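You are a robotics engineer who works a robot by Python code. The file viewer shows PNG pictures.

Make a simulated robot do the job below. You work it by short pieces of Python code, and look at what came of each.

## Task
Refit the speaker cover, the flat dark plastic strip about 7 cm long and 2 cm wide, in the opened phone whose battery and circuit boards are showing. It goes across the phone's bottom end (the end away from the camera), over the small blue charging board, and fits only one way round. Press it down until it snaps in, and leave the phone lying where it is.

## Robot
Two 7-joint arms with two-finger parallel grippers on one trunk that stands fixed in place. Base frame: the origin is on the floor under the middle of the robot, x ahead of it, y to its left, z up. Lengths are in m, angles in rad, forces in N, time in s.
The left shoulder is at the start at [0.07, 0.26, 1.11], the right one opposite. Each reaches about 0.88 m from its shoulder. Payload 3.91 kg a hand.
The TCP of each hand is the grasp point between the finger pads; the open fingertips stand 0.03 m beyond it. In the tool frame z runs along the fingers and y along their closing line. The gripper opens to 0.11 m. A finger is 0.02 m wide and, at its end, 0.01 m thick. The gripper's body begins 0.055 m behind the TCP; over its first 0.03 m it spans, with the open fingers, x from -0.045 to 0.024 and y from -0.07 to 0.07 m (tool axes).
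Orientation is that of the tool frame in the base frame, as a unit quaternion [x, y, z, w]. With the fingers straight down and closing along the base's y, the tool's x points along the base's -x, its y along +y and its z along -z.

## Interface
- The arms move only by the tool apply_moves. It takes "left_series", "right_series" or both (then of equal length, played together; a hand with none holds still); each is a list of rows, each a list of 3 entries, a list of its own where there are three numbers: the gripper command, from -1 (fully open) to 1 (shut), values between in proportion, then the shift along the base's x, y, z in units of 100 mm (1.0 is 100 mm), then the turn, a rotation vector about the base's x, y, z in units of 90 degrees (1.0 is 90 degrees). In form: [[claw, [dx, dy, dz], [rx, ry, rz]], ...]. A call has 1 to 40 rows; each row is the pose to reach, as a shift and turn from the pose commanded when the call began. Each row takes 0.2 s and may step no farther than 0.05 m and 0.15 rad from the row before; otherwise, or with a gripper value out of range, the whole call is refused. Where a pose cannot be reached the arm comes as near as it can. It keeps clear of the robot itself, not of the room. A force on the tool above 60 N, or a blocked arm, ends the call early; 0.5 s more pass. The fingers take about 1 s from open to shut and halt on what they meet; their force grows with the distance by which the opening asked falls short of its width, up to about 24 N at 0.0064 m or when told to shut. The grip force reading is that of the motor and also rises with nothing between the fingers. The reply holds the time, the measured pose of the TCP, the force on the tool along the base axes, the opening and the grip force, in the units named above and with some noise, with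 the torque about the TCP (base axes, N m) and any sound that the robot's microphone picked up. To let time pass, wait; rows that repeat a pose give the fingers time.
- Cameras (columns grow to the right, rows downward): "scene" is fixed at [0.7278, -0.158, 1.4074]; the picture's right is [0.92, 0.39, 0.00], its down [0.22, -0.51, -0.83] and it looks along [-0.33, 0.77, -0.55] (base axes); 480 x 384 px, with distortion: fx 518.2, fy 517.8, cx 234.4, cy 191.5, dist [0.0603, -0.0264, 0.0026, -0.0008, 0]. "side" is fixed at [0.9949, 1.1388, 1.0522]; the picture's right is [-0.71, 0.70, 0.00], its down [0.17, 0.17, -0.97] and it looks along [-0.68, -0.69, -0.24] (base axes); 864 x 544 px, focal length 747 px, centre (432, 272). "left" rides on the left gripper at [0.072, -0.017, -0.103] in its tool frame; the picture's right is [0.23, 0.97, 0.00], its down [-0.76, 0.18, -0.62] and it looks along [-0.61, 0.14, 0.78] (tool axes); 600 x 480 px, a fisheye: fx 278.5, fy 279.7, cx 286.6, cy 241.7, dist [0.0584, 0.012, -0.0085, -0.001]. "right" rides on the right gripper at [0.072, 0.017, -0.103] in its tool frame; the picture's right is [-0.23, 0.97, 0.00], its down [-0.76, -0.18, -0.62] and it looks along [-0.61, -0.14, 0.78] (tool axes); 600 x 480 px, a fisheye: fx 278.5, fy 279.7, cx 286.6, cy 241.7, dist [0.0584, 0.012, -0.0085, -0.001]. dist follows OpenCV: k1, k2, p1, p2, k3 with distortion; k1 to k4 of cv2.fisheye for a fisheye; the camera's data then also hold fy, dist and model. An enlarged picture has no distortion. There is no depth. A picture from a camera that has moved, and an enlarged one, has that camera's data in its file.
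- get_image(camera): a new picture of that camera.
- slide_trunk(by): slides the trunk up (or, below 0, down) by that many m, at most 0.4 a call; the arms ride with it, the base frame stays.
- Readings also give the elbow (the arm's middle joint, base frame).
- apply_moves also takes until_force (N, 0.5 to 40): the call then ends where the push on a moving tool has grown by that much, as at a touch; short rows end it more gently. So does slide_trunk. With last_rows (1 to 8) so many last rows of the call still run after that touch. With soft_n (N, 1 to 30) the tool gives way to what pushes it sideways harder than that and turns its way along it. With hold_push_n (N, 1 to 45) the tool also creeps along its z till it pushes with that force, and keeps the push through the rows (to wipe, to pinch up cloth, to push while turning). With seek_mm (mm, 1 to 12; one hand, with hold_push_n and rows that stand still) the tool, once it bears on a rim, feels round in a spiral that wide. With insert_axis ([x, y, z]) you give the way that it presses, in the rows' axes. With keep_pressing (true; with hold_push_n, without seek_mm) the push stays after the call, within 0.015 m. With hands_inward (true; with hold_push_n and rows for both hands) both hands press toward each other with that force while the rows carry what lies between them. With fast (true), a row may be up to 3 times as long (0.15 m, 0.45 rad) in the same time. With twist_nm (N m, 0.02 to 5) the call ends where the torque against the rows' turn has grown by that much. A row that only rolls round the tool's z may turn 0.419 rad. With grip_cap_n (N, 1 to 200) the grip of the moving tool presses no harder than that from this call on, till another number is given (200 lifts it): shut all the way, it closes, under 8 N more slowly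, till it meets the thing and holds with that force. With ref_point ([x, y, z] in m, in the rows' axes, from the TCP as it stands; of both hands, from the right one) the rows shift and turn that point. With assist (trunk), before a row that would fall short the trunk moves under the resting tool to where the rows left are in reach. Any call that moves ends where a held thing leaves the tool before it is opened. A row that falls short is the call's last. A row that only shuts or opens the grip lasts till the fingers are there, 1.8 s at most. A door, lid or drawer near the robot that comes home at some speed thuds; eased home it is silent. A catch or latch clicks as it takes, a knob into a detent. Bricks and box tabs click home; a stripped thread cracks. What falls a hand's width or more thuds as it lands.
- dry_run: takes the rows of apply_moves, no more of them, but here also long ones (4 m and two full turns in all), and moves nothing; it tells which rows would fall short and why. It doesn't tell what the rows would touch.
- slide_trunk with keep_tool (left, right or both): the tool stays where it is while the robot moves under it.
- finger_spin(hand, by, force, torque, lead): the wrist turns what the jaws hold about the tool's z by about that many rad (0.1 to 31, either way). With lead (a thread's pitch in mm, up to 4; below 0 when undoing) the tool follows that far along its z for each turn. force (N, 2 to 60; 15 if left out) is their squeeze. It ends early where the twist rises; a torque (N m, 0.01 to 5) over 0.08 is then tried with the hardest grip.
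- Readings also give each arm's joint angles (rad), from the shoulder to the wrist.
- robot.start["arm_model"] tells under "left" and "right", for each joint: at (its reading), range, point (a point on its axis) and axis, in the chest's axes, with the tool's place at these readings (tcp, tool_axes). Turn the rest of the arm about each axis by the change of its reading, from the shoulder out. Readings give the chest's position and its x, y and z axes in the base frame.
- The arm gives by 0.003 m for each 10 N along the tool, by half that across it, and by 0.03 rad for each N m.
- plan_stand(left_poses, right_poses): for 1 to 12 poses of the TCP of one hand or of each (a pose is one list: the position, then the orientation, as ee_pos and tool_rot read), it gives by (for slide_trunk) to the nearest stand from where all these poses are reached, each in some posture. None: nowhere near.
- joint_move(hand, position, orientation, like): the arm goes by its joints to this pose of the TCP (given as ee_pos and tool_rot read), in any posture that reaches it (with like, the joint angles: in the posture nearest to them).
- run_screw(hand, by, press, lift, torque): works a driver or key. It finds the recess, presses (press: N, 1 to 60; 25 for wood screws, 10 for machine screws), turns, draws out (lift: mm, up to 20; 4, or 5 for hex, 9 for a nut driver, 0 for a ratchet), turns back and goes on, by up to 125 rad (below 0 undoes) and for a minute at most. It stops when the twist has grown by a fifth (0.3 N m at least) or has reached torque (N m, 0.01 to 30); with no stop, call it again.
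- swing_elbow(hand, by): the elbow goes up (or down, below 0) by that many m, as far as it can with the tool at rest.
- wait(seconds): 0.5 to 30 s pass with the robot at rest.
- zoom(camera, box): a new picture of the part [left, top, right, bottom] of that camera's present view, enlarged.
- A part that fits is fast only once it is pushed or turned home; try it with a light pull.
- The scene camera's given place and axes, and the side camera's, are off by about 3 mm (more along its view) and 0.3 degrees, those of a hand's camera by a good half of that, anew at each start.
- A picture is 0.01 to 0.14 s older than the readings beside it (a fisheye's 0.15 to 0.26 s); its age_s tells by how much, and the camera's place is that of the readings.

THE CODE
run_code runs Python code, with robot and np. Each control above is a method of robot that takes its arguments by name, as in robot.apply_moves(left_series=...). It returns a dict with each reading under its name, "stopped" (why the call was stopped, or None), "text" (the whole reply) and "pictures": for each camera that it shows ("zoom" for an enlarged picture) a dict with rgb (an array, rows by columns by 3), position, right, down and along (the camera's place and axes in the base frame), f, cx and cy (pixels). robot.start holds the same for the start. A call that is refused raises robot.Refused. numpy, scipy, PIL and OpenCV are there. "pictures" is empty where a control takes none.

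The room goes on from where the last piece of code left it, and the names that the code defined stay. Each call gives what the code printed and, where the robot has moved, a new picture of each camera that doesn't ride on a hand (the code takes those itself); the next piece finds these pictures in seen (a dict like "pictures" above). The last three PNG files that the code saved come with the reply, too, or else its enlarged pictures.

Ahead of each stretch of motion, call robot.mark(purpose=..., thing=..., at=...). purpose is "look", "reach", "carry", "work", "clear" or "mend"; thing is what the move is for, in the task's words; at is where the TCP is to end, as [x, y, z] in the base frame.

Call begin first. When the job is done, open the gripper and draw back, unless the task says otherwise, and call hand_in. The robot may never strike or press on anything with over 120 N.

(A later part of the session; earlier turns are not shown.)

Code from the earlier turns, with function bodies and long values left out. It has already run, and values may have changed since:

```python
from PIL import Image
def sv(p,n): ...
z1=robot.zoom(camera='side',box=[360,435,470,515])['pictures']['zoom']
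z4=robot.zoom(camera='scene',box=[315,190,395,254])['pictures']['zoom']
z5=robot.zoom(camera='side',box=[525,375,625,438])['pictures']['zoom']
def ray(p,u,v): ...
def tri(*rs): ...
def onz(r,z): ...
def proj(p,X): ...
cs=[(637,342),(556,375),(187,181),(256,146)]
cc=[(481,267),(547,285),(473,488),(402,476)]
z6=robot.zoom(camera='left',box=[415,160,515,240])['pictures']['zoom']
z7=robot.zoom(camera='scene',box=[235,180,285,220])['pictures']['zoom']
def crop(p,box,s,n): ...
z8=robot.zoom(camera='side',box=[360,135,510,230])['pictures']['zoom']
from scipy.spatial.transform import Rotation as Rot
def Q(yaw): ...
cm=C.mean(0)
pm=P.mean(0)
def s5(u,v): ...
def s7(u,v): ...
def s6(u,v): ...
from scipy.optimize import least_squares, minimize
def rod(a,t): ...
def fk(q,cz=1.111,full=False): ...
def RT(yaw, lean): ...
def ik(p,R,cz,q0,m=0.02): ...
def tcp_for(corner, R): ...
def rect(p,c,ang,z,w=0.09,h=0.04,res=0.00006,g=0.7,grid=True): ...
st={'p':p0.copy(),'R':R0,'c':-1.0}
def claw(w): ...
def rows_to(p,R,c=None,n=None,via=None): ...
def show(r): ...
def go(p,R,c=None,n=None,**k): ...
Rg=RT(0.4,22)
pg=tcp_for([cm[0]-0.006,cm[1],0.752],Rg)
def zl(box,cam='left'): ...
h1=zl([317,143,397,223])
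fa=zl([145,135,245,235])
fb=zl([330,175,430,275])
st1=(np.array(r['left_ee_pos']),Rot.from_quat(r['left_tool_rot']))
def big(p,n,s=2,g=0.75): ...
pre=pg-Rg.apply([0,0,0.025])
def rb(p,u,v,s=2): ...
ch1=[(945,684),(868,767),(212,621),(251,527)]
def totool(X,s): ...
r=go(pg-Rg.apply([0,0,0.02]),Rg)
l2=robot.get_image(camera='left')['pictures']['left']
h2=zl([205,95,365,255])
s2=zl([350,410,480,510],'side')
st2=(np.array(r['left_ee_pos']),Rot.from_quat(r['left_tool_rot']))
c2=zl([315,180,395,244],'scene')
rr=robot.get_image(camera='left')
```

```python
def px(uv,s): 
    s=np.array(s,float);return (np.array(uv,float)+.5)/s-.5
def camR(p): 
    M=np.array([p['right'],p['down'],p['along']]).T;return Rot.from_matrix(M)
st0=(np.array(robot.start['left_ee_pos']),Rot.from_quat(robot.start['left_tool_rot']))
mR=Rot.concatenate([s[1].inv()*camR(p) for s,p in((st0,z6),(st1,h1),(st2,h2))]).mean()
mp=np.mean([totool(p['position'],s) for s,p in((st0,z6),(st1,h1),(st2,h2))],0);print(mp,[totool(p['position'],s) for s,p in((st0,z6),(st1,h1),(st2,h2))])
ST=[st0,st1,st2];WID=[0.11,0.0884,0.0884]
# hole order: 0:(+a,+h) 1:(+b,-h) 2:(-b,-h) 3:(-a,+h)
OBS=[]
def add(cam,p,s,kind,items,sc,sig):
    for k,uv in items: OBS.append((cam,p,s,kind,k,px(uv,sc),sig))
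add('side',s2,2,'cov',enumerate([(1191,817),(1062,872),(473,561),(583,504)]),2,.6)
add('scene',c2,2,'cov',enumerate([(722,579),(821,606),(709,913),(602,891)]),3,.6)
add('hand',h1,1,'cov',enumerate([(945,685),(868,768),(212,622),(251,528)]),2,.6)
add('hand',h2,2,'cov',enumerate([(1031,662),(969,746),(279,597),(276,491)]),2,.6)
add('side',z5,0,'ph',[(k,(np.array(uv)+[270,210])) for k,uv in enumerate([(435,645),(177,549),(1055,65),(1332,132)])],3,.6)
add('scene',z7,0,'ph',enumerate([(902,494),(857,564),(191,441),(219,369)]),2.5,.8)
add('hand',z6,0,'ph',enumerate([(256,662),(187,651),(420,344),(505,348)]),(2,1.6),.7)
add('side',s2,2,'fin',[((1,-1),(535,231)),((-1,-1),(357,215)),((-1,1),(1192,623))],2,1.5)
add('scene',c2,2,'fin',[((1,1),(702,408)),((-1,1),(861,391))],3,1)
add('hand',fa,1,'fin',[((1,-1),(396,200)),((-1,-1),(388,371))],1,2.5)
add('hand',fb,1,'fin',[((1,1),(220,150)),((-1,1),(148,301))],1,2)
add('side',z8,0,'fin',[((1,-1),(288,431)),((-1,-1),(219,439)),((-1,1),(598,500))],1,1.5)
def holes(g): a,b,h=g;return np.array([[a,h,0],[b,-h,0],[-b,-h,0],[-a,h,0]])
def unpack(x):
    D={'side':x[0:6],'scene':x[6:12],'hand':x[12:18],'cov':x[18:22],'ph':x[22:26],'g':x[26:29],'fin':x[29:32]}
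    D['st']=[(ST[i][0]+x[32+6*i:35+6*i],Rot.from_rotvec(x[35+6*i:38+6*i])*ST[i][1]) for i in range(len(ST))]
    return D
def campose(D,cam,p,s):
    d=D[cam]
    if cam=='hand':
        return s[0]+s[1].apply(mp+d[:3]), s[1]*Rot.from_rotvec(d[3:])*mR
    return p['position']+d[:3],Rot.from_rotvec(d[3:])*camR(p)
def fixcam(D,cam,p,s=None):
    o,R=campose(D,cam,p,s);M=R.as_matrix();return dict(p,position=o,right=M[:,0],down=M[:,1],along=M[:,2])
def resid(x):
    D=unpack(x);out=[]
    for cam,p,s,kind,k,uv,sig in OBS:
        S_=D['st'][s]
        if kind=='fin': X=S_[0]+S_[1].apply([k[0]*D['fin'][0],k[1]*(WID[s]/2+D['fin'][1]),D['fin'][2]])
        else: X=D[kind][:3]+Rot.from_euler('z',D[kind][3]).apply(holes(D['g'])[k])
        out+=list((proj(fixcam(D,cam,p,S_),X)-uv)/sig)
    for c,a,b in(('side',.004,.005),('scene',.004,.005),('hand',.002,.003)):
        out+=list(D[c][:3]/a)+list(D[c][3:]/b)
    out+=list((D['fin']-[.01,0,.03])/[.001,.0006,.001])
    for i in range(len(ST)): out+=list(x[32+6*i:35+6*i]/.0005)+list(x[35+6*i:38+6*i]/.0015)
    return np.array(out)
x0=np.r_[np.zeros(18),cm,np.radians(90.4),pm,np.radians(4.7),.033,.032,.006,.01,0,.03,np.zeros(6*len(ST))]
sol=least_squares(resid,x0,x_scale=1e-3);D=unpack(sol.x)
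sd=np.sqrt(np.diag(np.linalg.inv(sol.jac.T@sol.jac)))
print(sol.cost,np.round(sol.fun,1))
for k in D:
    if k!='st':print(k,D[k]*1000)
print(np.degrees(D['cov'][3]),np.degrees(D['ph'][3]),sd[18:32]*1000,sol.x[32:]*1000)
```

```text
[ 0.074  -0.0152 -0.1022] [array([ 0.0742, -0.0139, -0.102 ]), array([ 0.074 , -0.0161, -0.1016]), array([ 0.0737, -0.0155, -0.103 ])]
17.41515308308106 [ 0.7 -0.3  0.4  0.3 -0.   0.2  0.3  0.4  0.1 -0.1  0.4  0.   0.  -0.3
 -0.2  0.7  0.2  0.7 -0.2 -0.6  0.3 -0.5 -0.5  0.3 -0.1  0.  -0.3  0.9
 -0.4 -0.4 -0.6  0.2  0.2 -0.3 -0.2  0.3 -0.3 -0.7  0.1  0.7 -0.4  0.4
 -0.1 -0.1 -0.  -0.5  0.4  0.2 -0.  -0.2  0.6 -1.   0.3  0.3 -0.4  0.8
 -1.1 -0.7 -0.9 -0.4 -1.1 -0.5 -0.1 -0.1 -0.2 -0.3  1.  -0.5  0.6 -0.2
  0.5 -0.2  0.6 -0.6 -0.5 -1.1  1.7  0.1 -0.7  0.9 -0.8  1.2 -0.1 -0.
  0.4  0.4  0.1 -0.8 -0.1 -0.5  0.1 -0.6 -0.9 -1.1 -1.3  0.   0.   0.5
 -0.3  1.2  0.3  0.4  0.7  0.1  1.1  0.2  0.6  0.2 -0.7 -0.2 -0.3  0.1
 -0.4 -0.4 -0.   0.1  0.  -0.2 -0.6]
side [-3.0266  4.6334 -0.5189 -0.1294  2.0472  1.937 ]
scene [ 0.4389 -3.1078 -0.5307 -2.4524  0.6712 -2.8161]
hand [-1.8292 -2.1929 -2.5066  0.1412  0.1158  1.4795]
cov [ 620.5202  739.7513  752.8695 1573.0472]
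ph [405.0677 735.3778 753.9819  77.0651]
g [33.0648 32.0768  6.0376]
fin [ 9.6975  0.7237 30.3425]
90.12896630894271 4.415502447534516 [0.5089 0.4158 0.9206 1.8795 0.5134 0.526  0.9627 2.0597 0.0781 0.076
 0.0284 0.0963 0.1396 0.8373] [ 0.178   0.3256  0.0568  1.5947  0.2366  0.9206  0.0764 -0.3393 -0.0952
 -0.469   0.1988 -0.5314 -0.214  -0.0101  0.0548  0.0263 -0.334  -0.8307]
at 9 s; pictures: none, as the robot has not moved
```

```python
H2=fixcam(D,'hand',h2,D['st'][2]);H1=fixcam(D,'hand',h1,D['st'][1]);S2=fixcam(D,'side',s2)
def incov(X): return Rot.from_euler('z',-D['cov'][3]).apply(X-D['cov'][:3])*1000
for n,a,b in (('rib1 bottom',(331,447),(300,488)),('rib1 b2',(504,486),(457,522)),('rib2',(871,571),(793,600)),('rib2b',(1006,602),(922,629))):
    X,e=tri(rb(H2,*a),rb(H1,*b));print(n,incov(X),e)
print('dot',incov(tri(rb(H2,598,637),rb(H1,521,661),rb(S2,757,675))[0]))
print('trace',incov(tri(rb(H2,542,668),rb(H1,455,689),rb(S2,668,680))[0]))
cor=D['st'][2][0]+D['st'][2][1].apply([D['fin'][0],0,D['fin'][2]]);print('corner',cor,incov(cor))
Image.fromarray(np.vstack([rect(p,D['cov'],np.degrees(D['cov'][3]),D['cov'][2]-0.0003,h=0.03) for p in (H2,S2)])).save('a.png')
```

```text
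rib1 bottom [-29.2909   8.2528  -3.9514] [7.859300911826307e-05, 7.859300911817881e-05]
rib1 b2 [-14.725    8.4647  -3.8879] [3.160661161354982e-05, 3.160661161347354e-05]
rib2 [17.6758  7.8451 -4.4529] [6.719489603585767e-05, 6.719489603595855e-05]
rib2b [29.7715  8.5357 -3.7511] [4.3401342606180344e-05, 4.340134260635254e-05]
dot [-3.9539 -2.4081  0.0176]
trace [-8.0184 -7.6831  0.0541]
corner [0.6079 0.7384 0.7693] [-1.3564 12.6441 16.4209]
at 9 s; pictures: a.png
```

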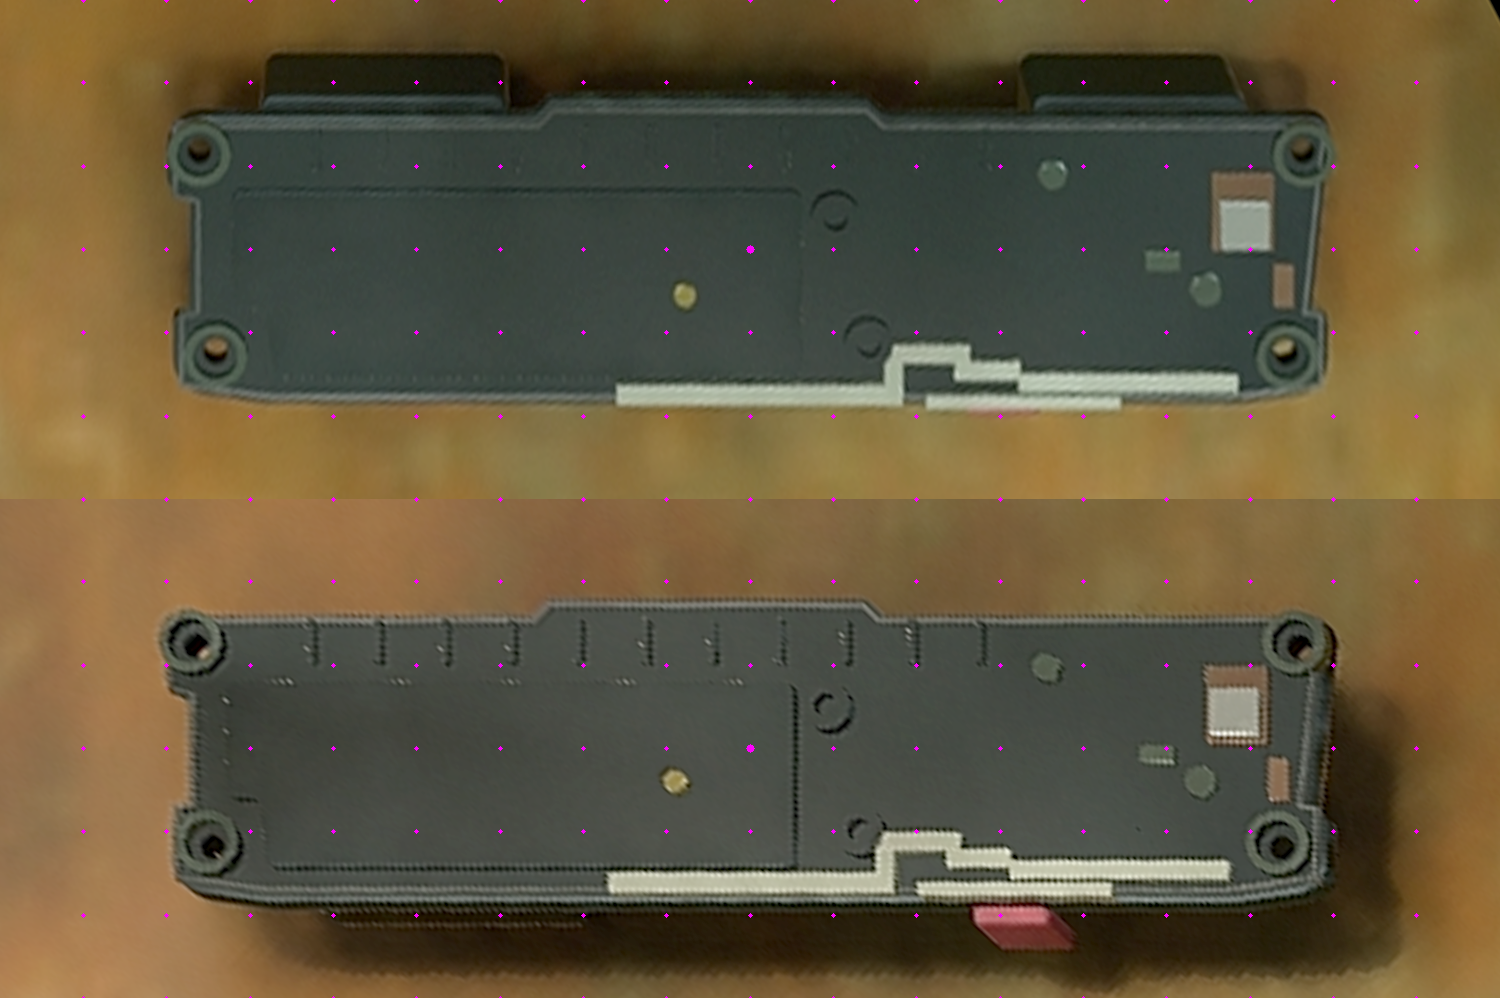

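```python
tgt=st['p']+[0.0071,0.00136,-0.0193]
robot.mark(purpose='reach',thing='speaker cover',at=tgt.tolist())
Rg=RT(0.25,22)
r=go(tgt,Rg,claw(0.077),n=7,until_force=4)
def stn(r): return (np.array(r['left_ee_pos']),Rot.from_quat(r['left_tool_rot']))
st3=stn(r)
h3=zl([205,100,375,270]);big(h3,'a.png')
s3=zl([350,420,480,510],'side');big(s3,'b.png',2,.6)
c3=zl([315,185,395,249],'scene');big(c3,'c.png',3)
```

```text
stopped None pos [0.6127 0.7415 0.7822] cmd [0.6134 0.7402 0.7828] roterr deg [-0.1783  0.0987  0.0655] F [0.1, 0.2, 0.0] w 0.078 0.0 q [-1.087, 2.356, 0.101, 0.476, -0.417, 1.131, 1.991] chest [0.0003, -0.0004, 0.8762]
at 11 s; pictures: scene, side, a.png, b.png, c.png
```

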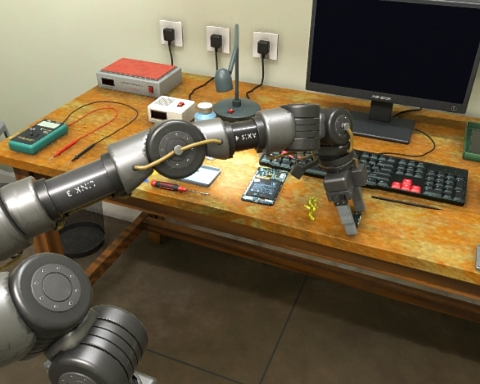

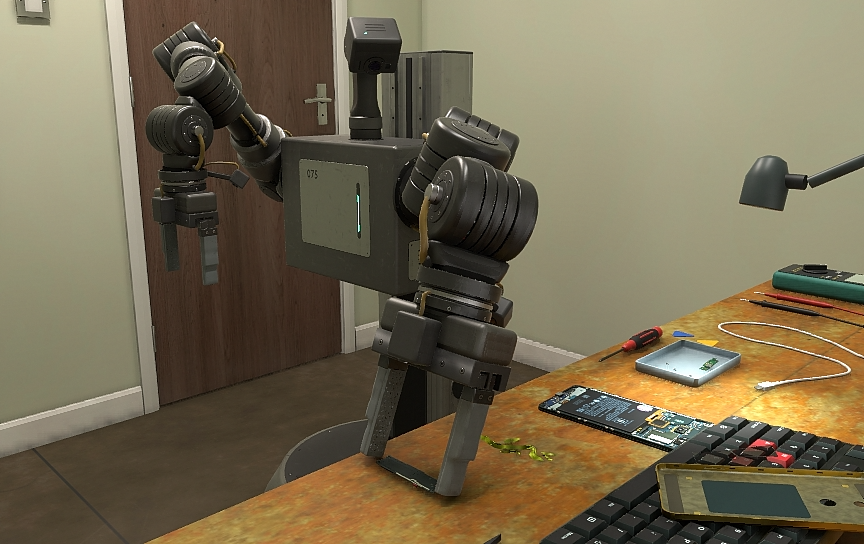

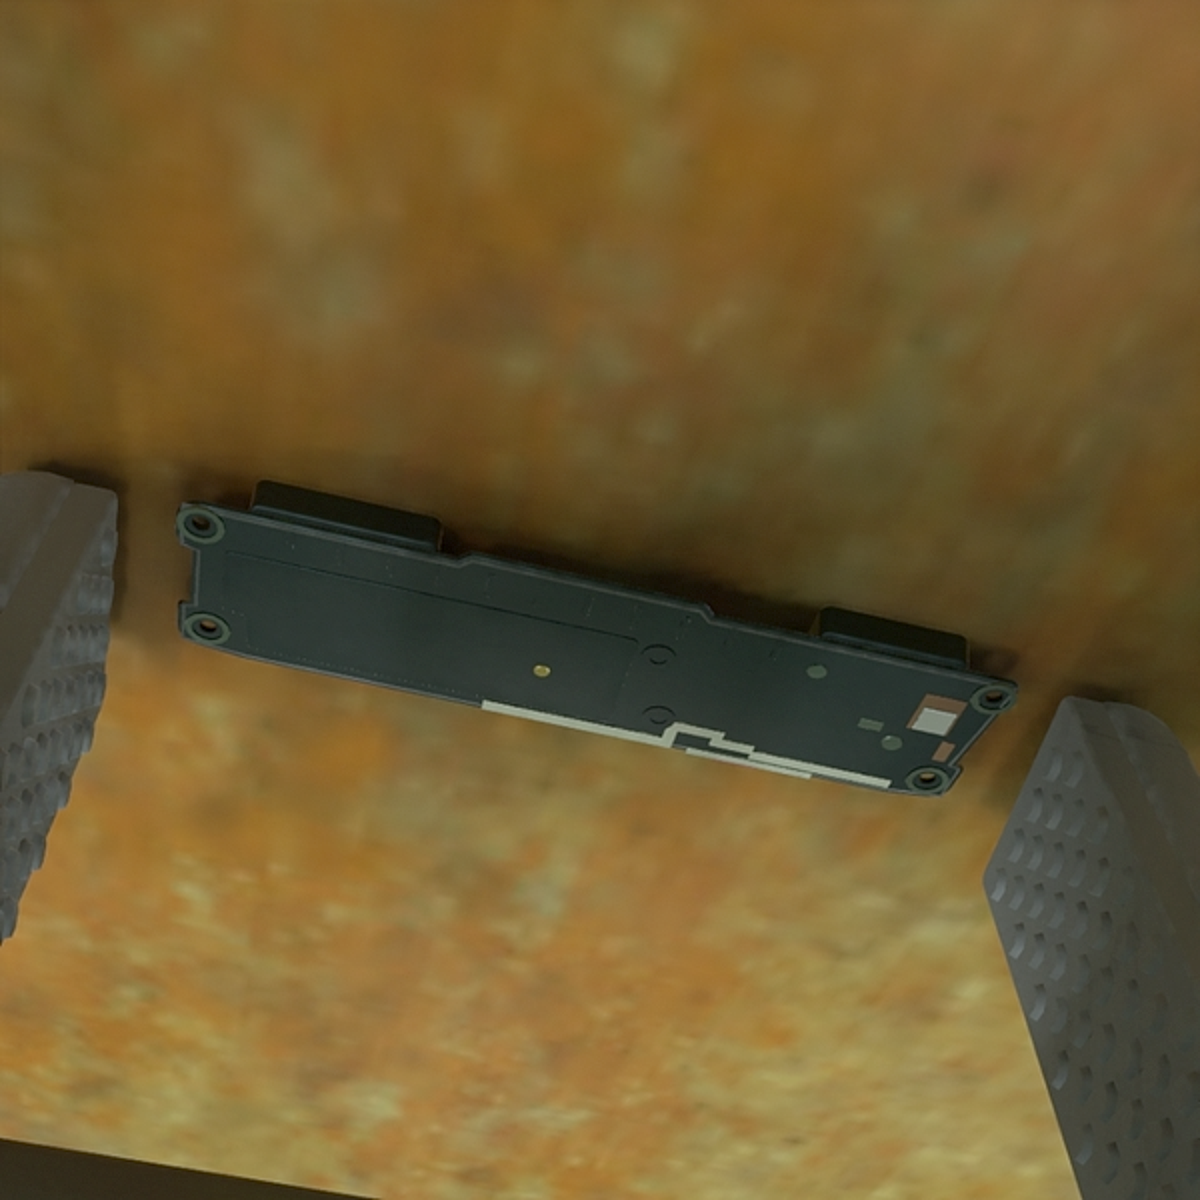

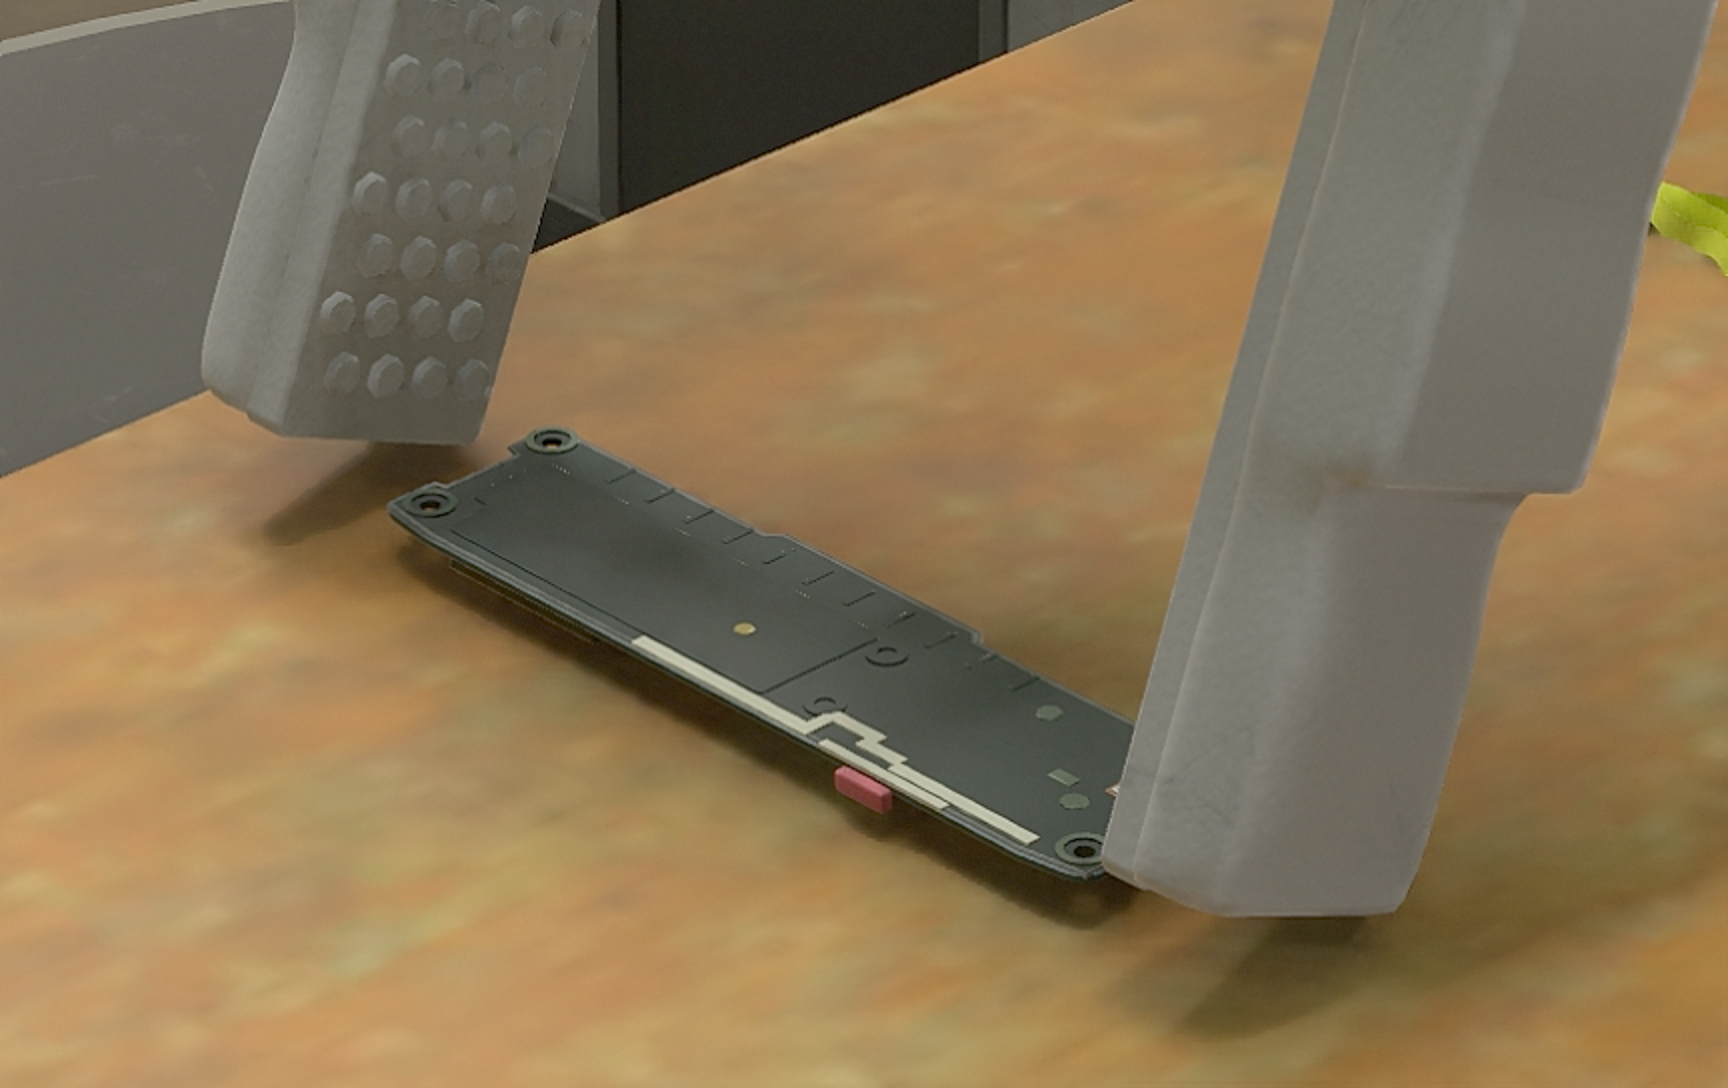

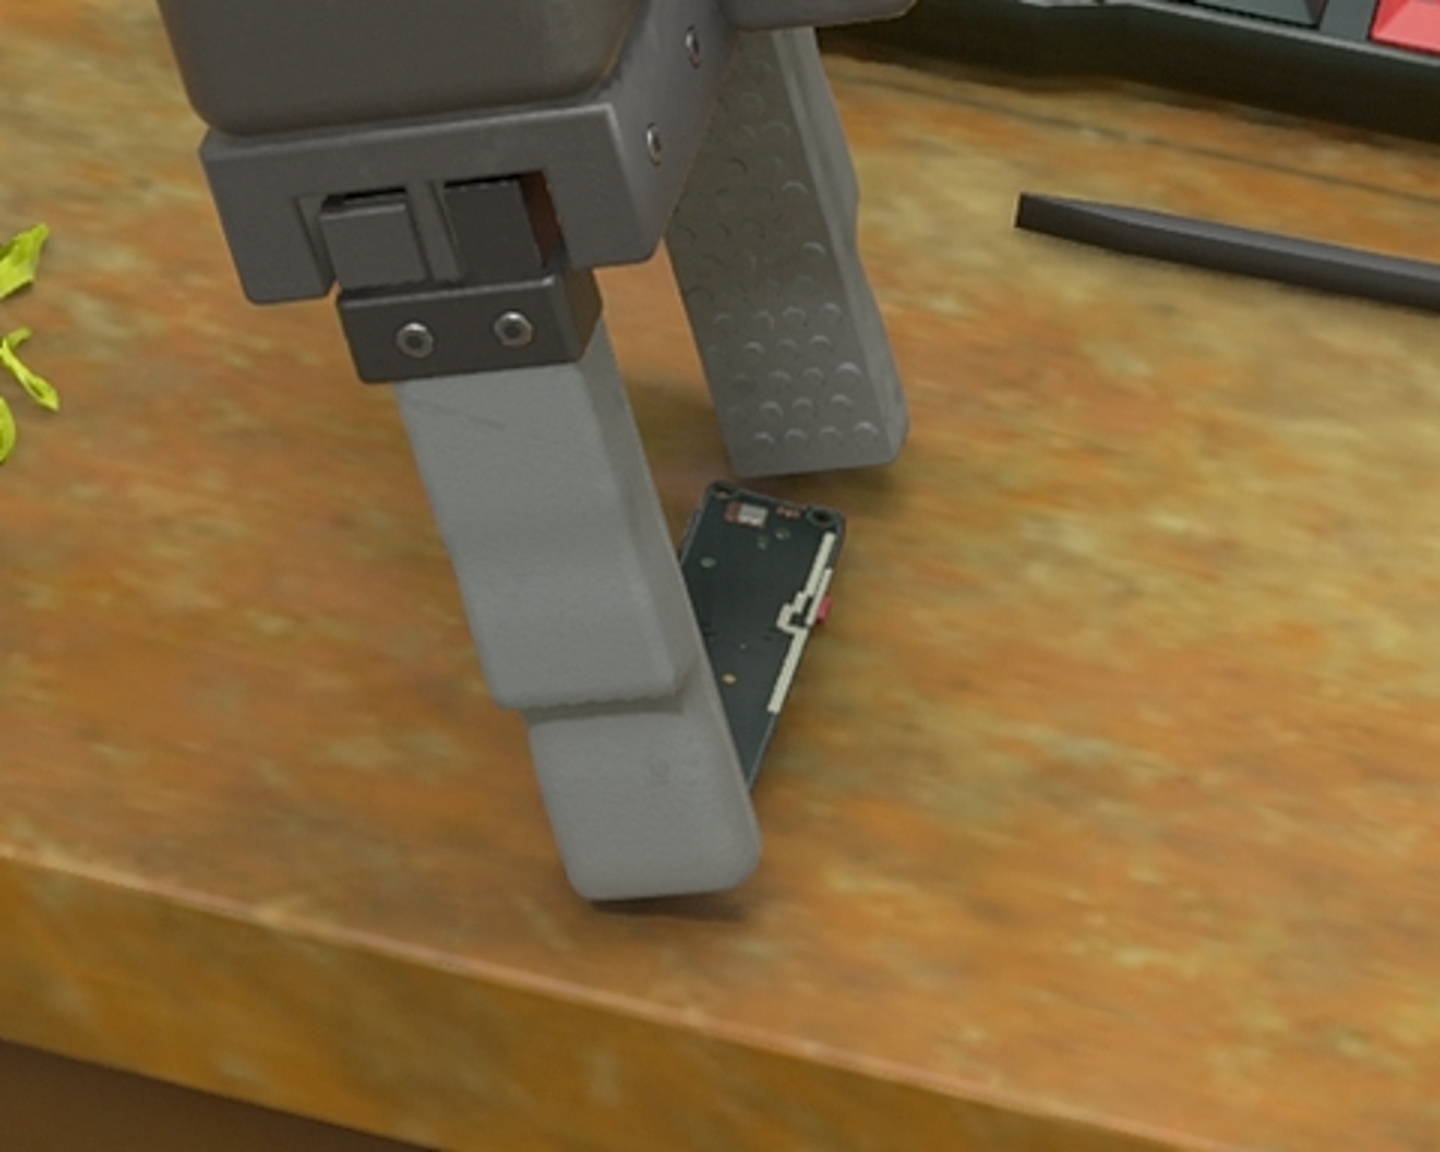

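```python
ST.append(st3);WID.append(0.078)
add('hand',h3,3,'cov',enumerate([(995,698),(928,779),(207,628),(200,524)]),2,.6)
add('hand',h3,3,'fin',[((1,-1),(118,492)),((1,1),(1065,695)),((-1,1),(981,883))],2,1.2)
add('side',s3,3,'fin',[((1,-1),(475,445)),((-1,-1),(281,436)),((-1,1),(1100,866))],2,1.5)
add('scene',c3,3,'fin',[((1,1),(737,478)),((-1,1),(895,462))],3,1)
sol=least_squares(resid,np.r_[sol.x,np.zeros(6)],x_scale=1e-3);D=unpack(sol.x);print(sol.cost)
for k in D:
    if k!='st':print(k,D[k]*1000)
for sg in(-1,1):
    cor=D['st'][3][0]+D['st'][3][1].apply([D['fin'][0],sg*.039,D['fin'][2]]);print('corner',cor,incov(cor))
```

```text
26.79602151022133
side [-2.9858  5.714  -0.5786 -0.1472  2.2367  2.4891]
scene [ 0.5445 -3.2544 -0.2001 -2.3695  0.4984 -2.6715]
hand [-1.813  -2.3379 -2.1888 -0.9337 -0.075   0.9114]
cov [ 620.5079  740.3929  752.7087 1573.5875]
ph [404.9238 735.8834 753.861   77.6763]
g [33.0888 32.0959  6.0403]
fin [ 9.6889  0.8266 30.4904]
corner [0.6156 0.7015 0.7502] [-38.9254   5.0149  -2.4623]
corner [0.6151 0.7795 0.75  ] [39.0739  5.2655 -2.665 ]
at 11 s; pictures: none, as the robot has not moved
```

```python
dz=[0,0,-0.003]
r=robot.apply_moves(left_series=[[claw(0.074),dz,[0,0,0]],[claw(0.070),dz,[0,0,0]],[claw(0.066),dz,[0,0,0]],[1,dz,[0,0,0]]],grip_cap_n=8)
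st['p']=st['p']+np.array(dz)/10;st['c']=1.0;show(r);st4=stn(r)
h4=zl([205,100,375,270]);big(h4,'a.png')
s4=zl([350,420,480,510],'side');big(s4,'b.png',2,.6)
```

```text
stopped None pos [0.6123 0.7412 0.7823] cmd [0.6134 0.7402 0.7825] roterr deg [-0.1564  0.0988 -0.0469] F [-0.3, -0.9, 0.8] w 0.0694 6.7 q [-1.087, 2.356, 0.101, 0.478, -0.417, 1.133, 1.991] chest [0.0003, -0.0004, 0.8762]
at 13 s; pictures: scene, side, a.png, b.png
```

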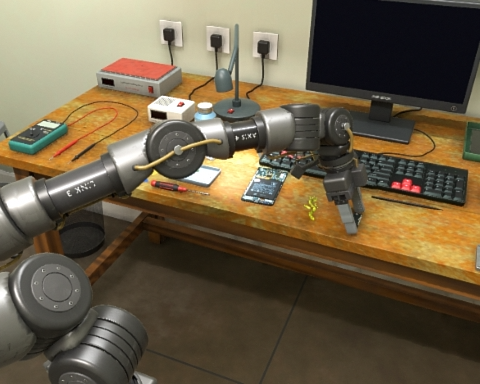

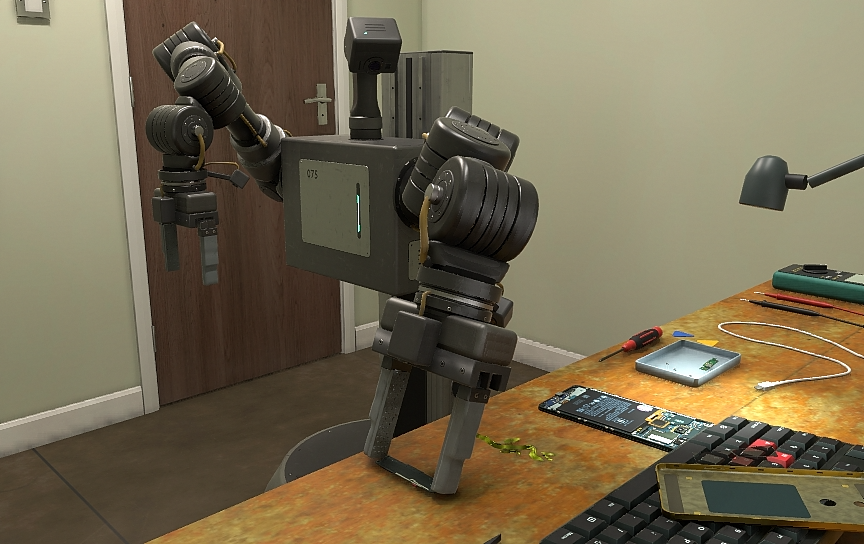

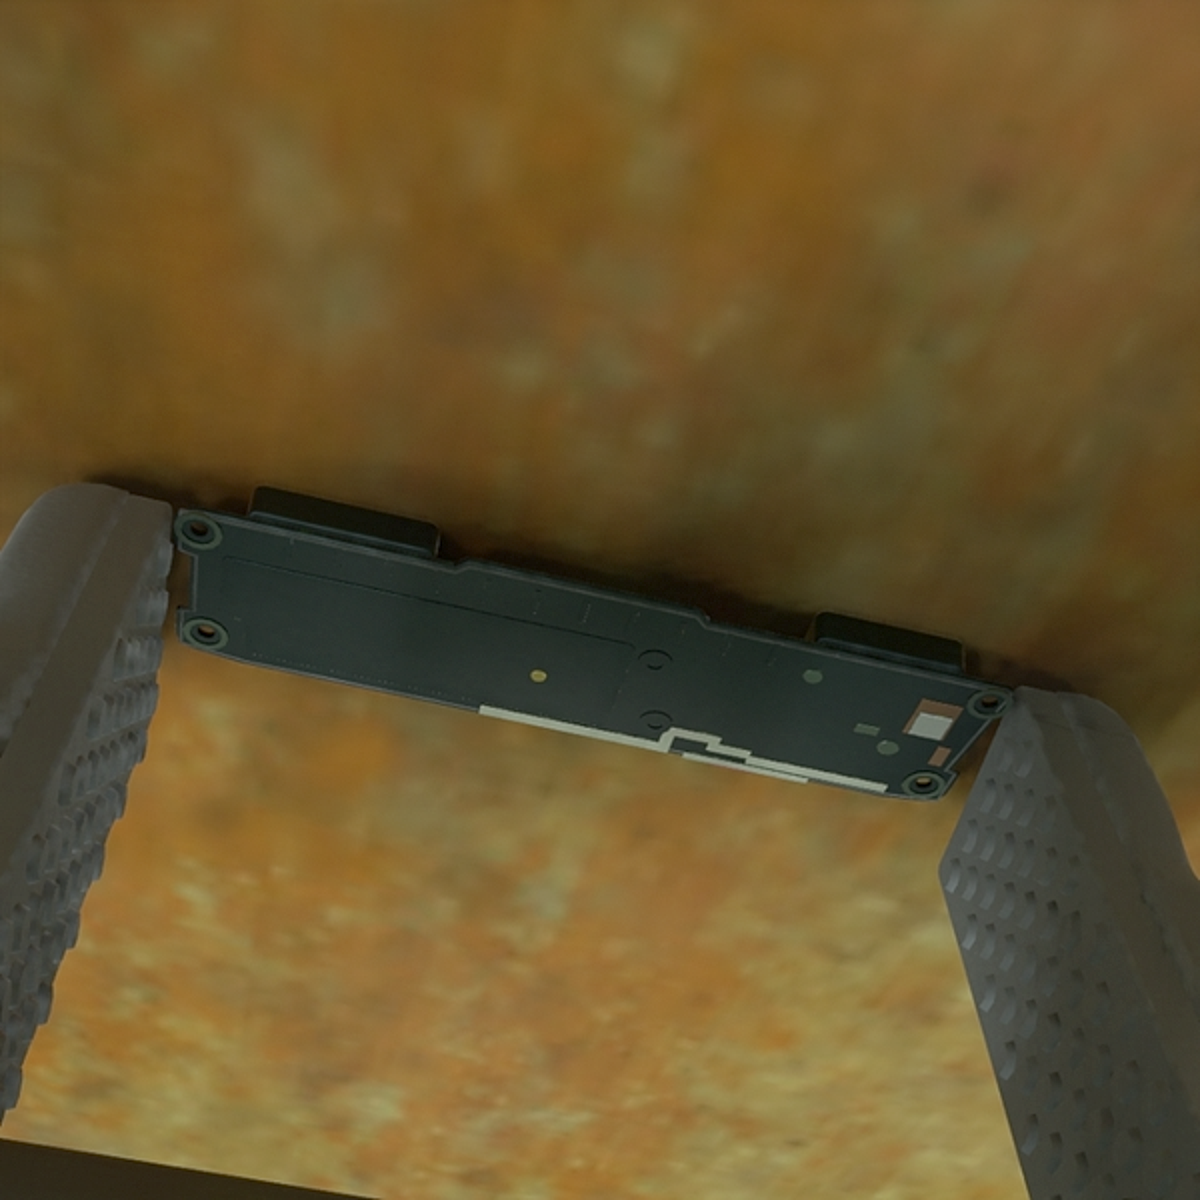

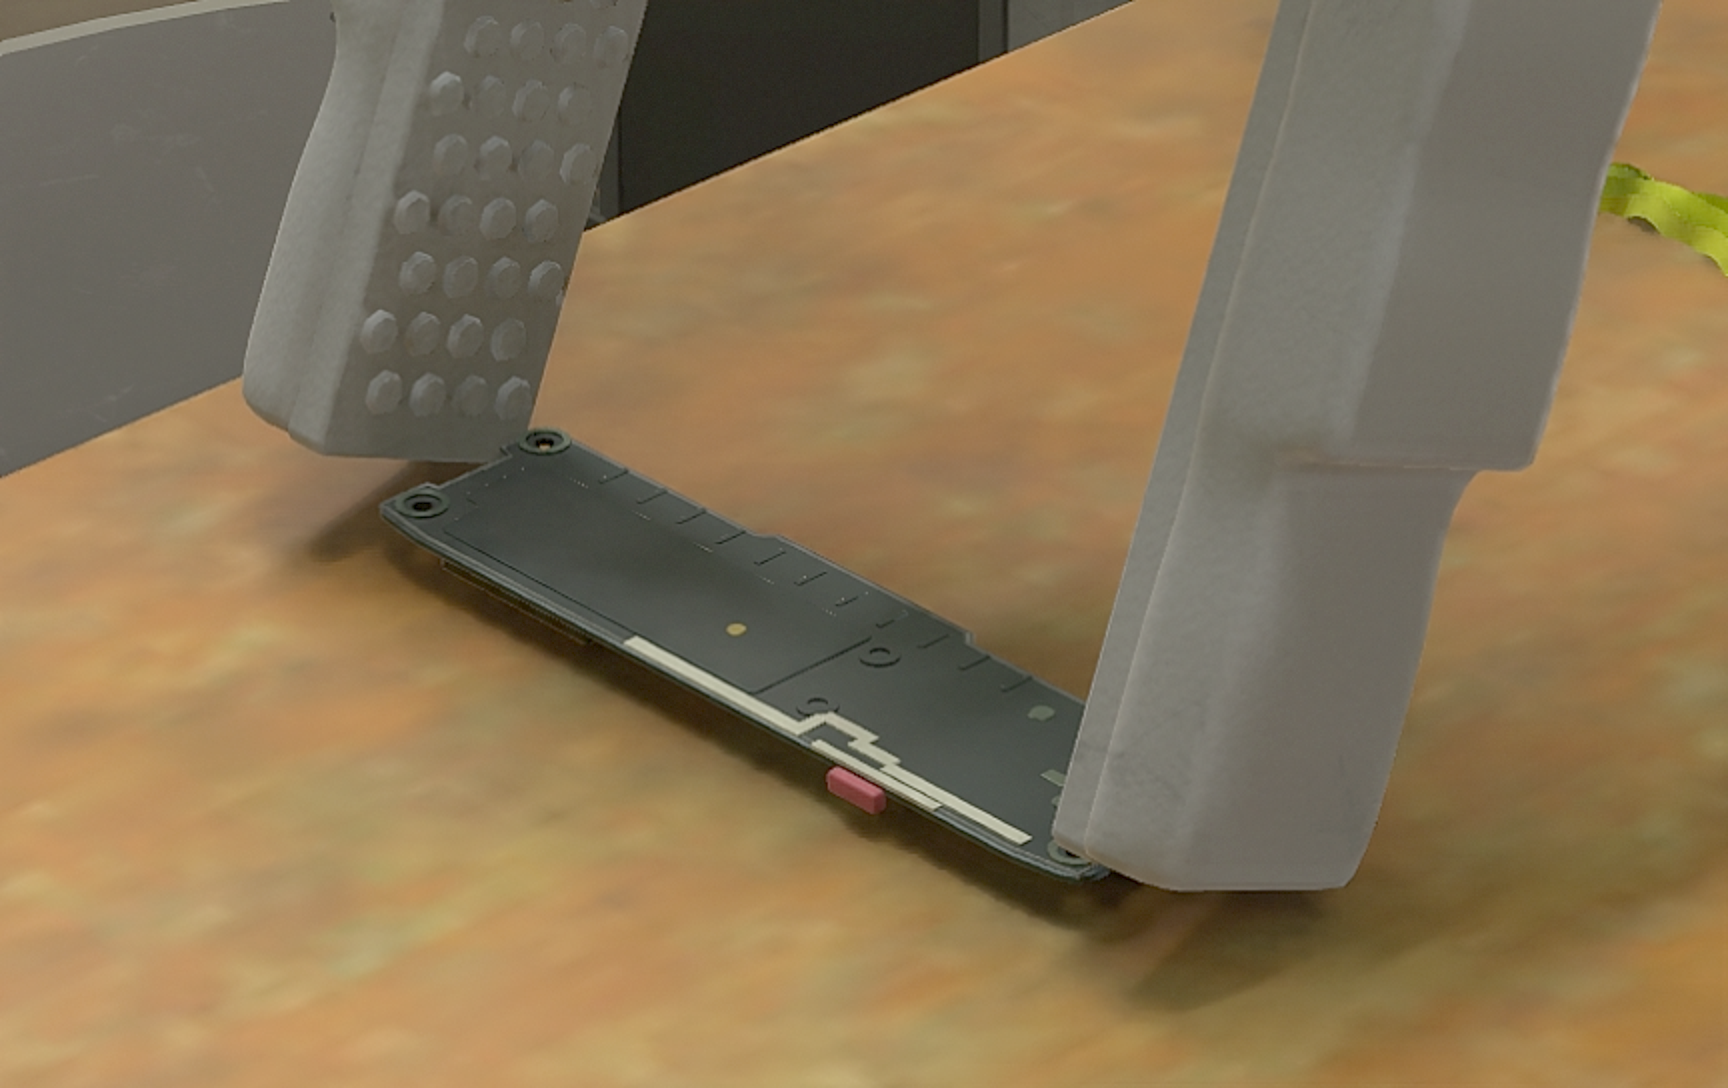

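```python
yawp=0.25+np.degrees(D['ph'][3]-D['cov'][3]);Rp=RT(yawp,22)
cov0=D['cov'][:3]+[0.0003,-0.0003,0]
off=st['R'].inv().apply(cov0-st['p']);print(off,yawp)
hov=D['ph'][:3]+[0,0,0.002+0.020]
def carry_rows(n=24):
    rows=[];poses=[]
    for i in range(1,n+1):
        t=i/n
        u=np.clip((t-0.12)/0.88,0,1);u=u*u*(3-2*u)
        l=np.clip(t/0.3,0,1);l=l*l*(3-2*l)
        c=cov0+(hov-cov0)*u;c[2]=cov0[2]+0.030*l+(hov[2]-cov0[2]-0.030)*u**3
        R=RT(0.25+(yawp-0.25)*u,22);p=c-R.apply(off)
        rows.append([1,((p-st['p'])*10).tolist(),((R*st['R'].inv()).as_rotvec()/(np.pi/2)).tolist()]);poses.append((p,R))
    return rows,poses
rows,poses=carry_rows()
last=[1,(np.array(rows[-1][1])+[0,0,-0.22]).tolist(),rows[-1][2]]
print(robot.dry_run(left_series=rows+[last])['text'])
lamp=np.array([0.276,0.858,0.967]);q=np.array(r['left_joint angles'])
for p,R in poses[3::4]:
    q,e,er=ik(p,R.as_matrix(),0.876,q);J=fk(q,0.876,True)[2]
    print(q,round(e,4),J[3],J[4],J[5],np.linalg.norm(J[3:6]-lamp,axis=1))
```

```text
[ 0.0043 -0.0001  0.0304] -85.4594024426573
every row is in reach
[-1.0826  2.3665  0.0749  0.4342 -0.3976  1.1868  1.9966] 0.0 [0.3245 0.5229 0.9765] [0.5013 0.6757 0.9919] [0.5402 0.7408 0.9762] [0.3387 0.2909 0.2891]
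[-0.9459  2.3201 -0.0061  0.5637 -0.3516  1.2174  1.8104] 0.0 [0.2969 0.537  1.0018] [0.4713 0.6931 1.007 ] [0.5119 0.7565 0.9887] [0.3236 0.2587 0.2577]
[-0.7986  2.256  -0.1628  0.6929 -0.2053  1.3184  1.5227] 0.0 [0.26   0.5559 1.0187] [0.4244 0.7223 1.0075] [0.4694 0.7824 0.9882] [0.3069 0.2051 0.2087]
[-0.6986  2.2192 -0.348   0.7532 -0.0055  1.4668  1.2317] 0.0 [0.2337 0.5678 1.026 ] [0.3819 0.7476 1.0036] [0.4324 0.8039 0.9865] [0.2992 0.1573 0.1667]
[-0.635   2.2117 -0.5088  0.8027  0.1759  1.5582  1.0069] 0.0 [0.2187 0.5721 1.0325] [0.3523 0.7616 0.9999] [0.4079 0.813  0.9836] [0.2989 0.1273 0.1404]
[-0.6111  2.2159 -0.5815  0.8307  0.2563  1.5809  0.9153] 0.0 [0.2138 0.5724 1.0365] [0.3408 0.7654 0.9987] [0.3985 0.8142 0.9818] [0.3005 0.1174 0.131 ]
at 13 s; pictures: scene, side
```

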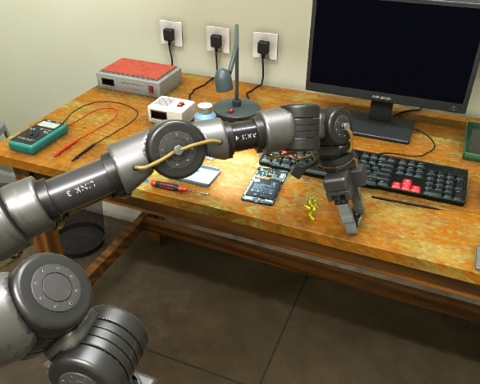

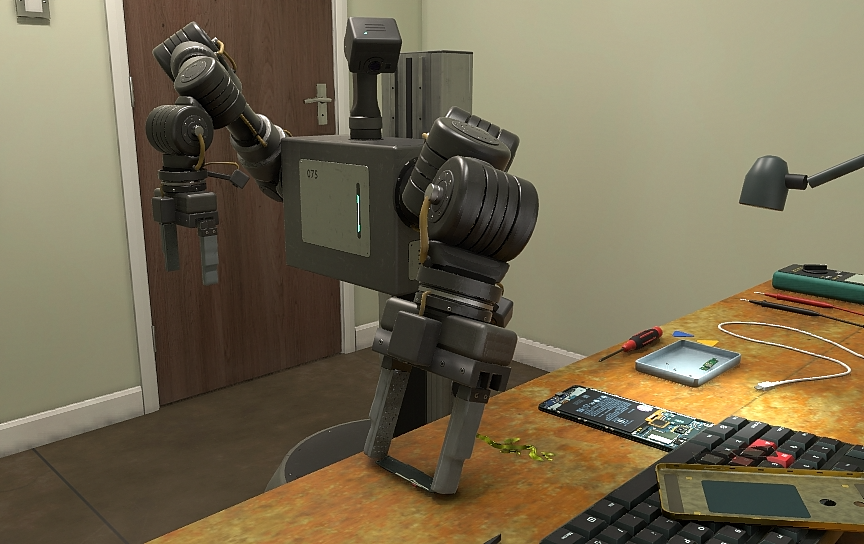

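```python
robot.mark(purpose='carry',thing='speaker cover',at=(poses[-1][0]-[0,0,0.02]).tolist())
r=robot.apply_moves(left_series=rows)
st.update(p=poses[-1][0],R=poses[-1][1]);show(r);st5=stn(r)
h5=zl([195,80,385,270]);big(h5,'a.png')
s5=zl([515,350,645,432],'side');big(s5,'b.png',2,.6)
c5=zl([222,160,302,224],'scene');big(c5,'c.png',3)
```

```text
stopped None pos [0.404  0.7429 0.805 ] cmd [0.4044 0.7433 0.8057] roterr deg [-0.0348  0.0846  0.1491] F [-0.2, 0.8, 0.3] w 0.0694 6.8 q [-0.6, 2.231, -0.581, 0.855, 0.157, 1.569, 0.833] chest [0.0003, -0.0003, 0.8762]
at 18 s; pictures: scene, side, a.png, b.png, c.png
```

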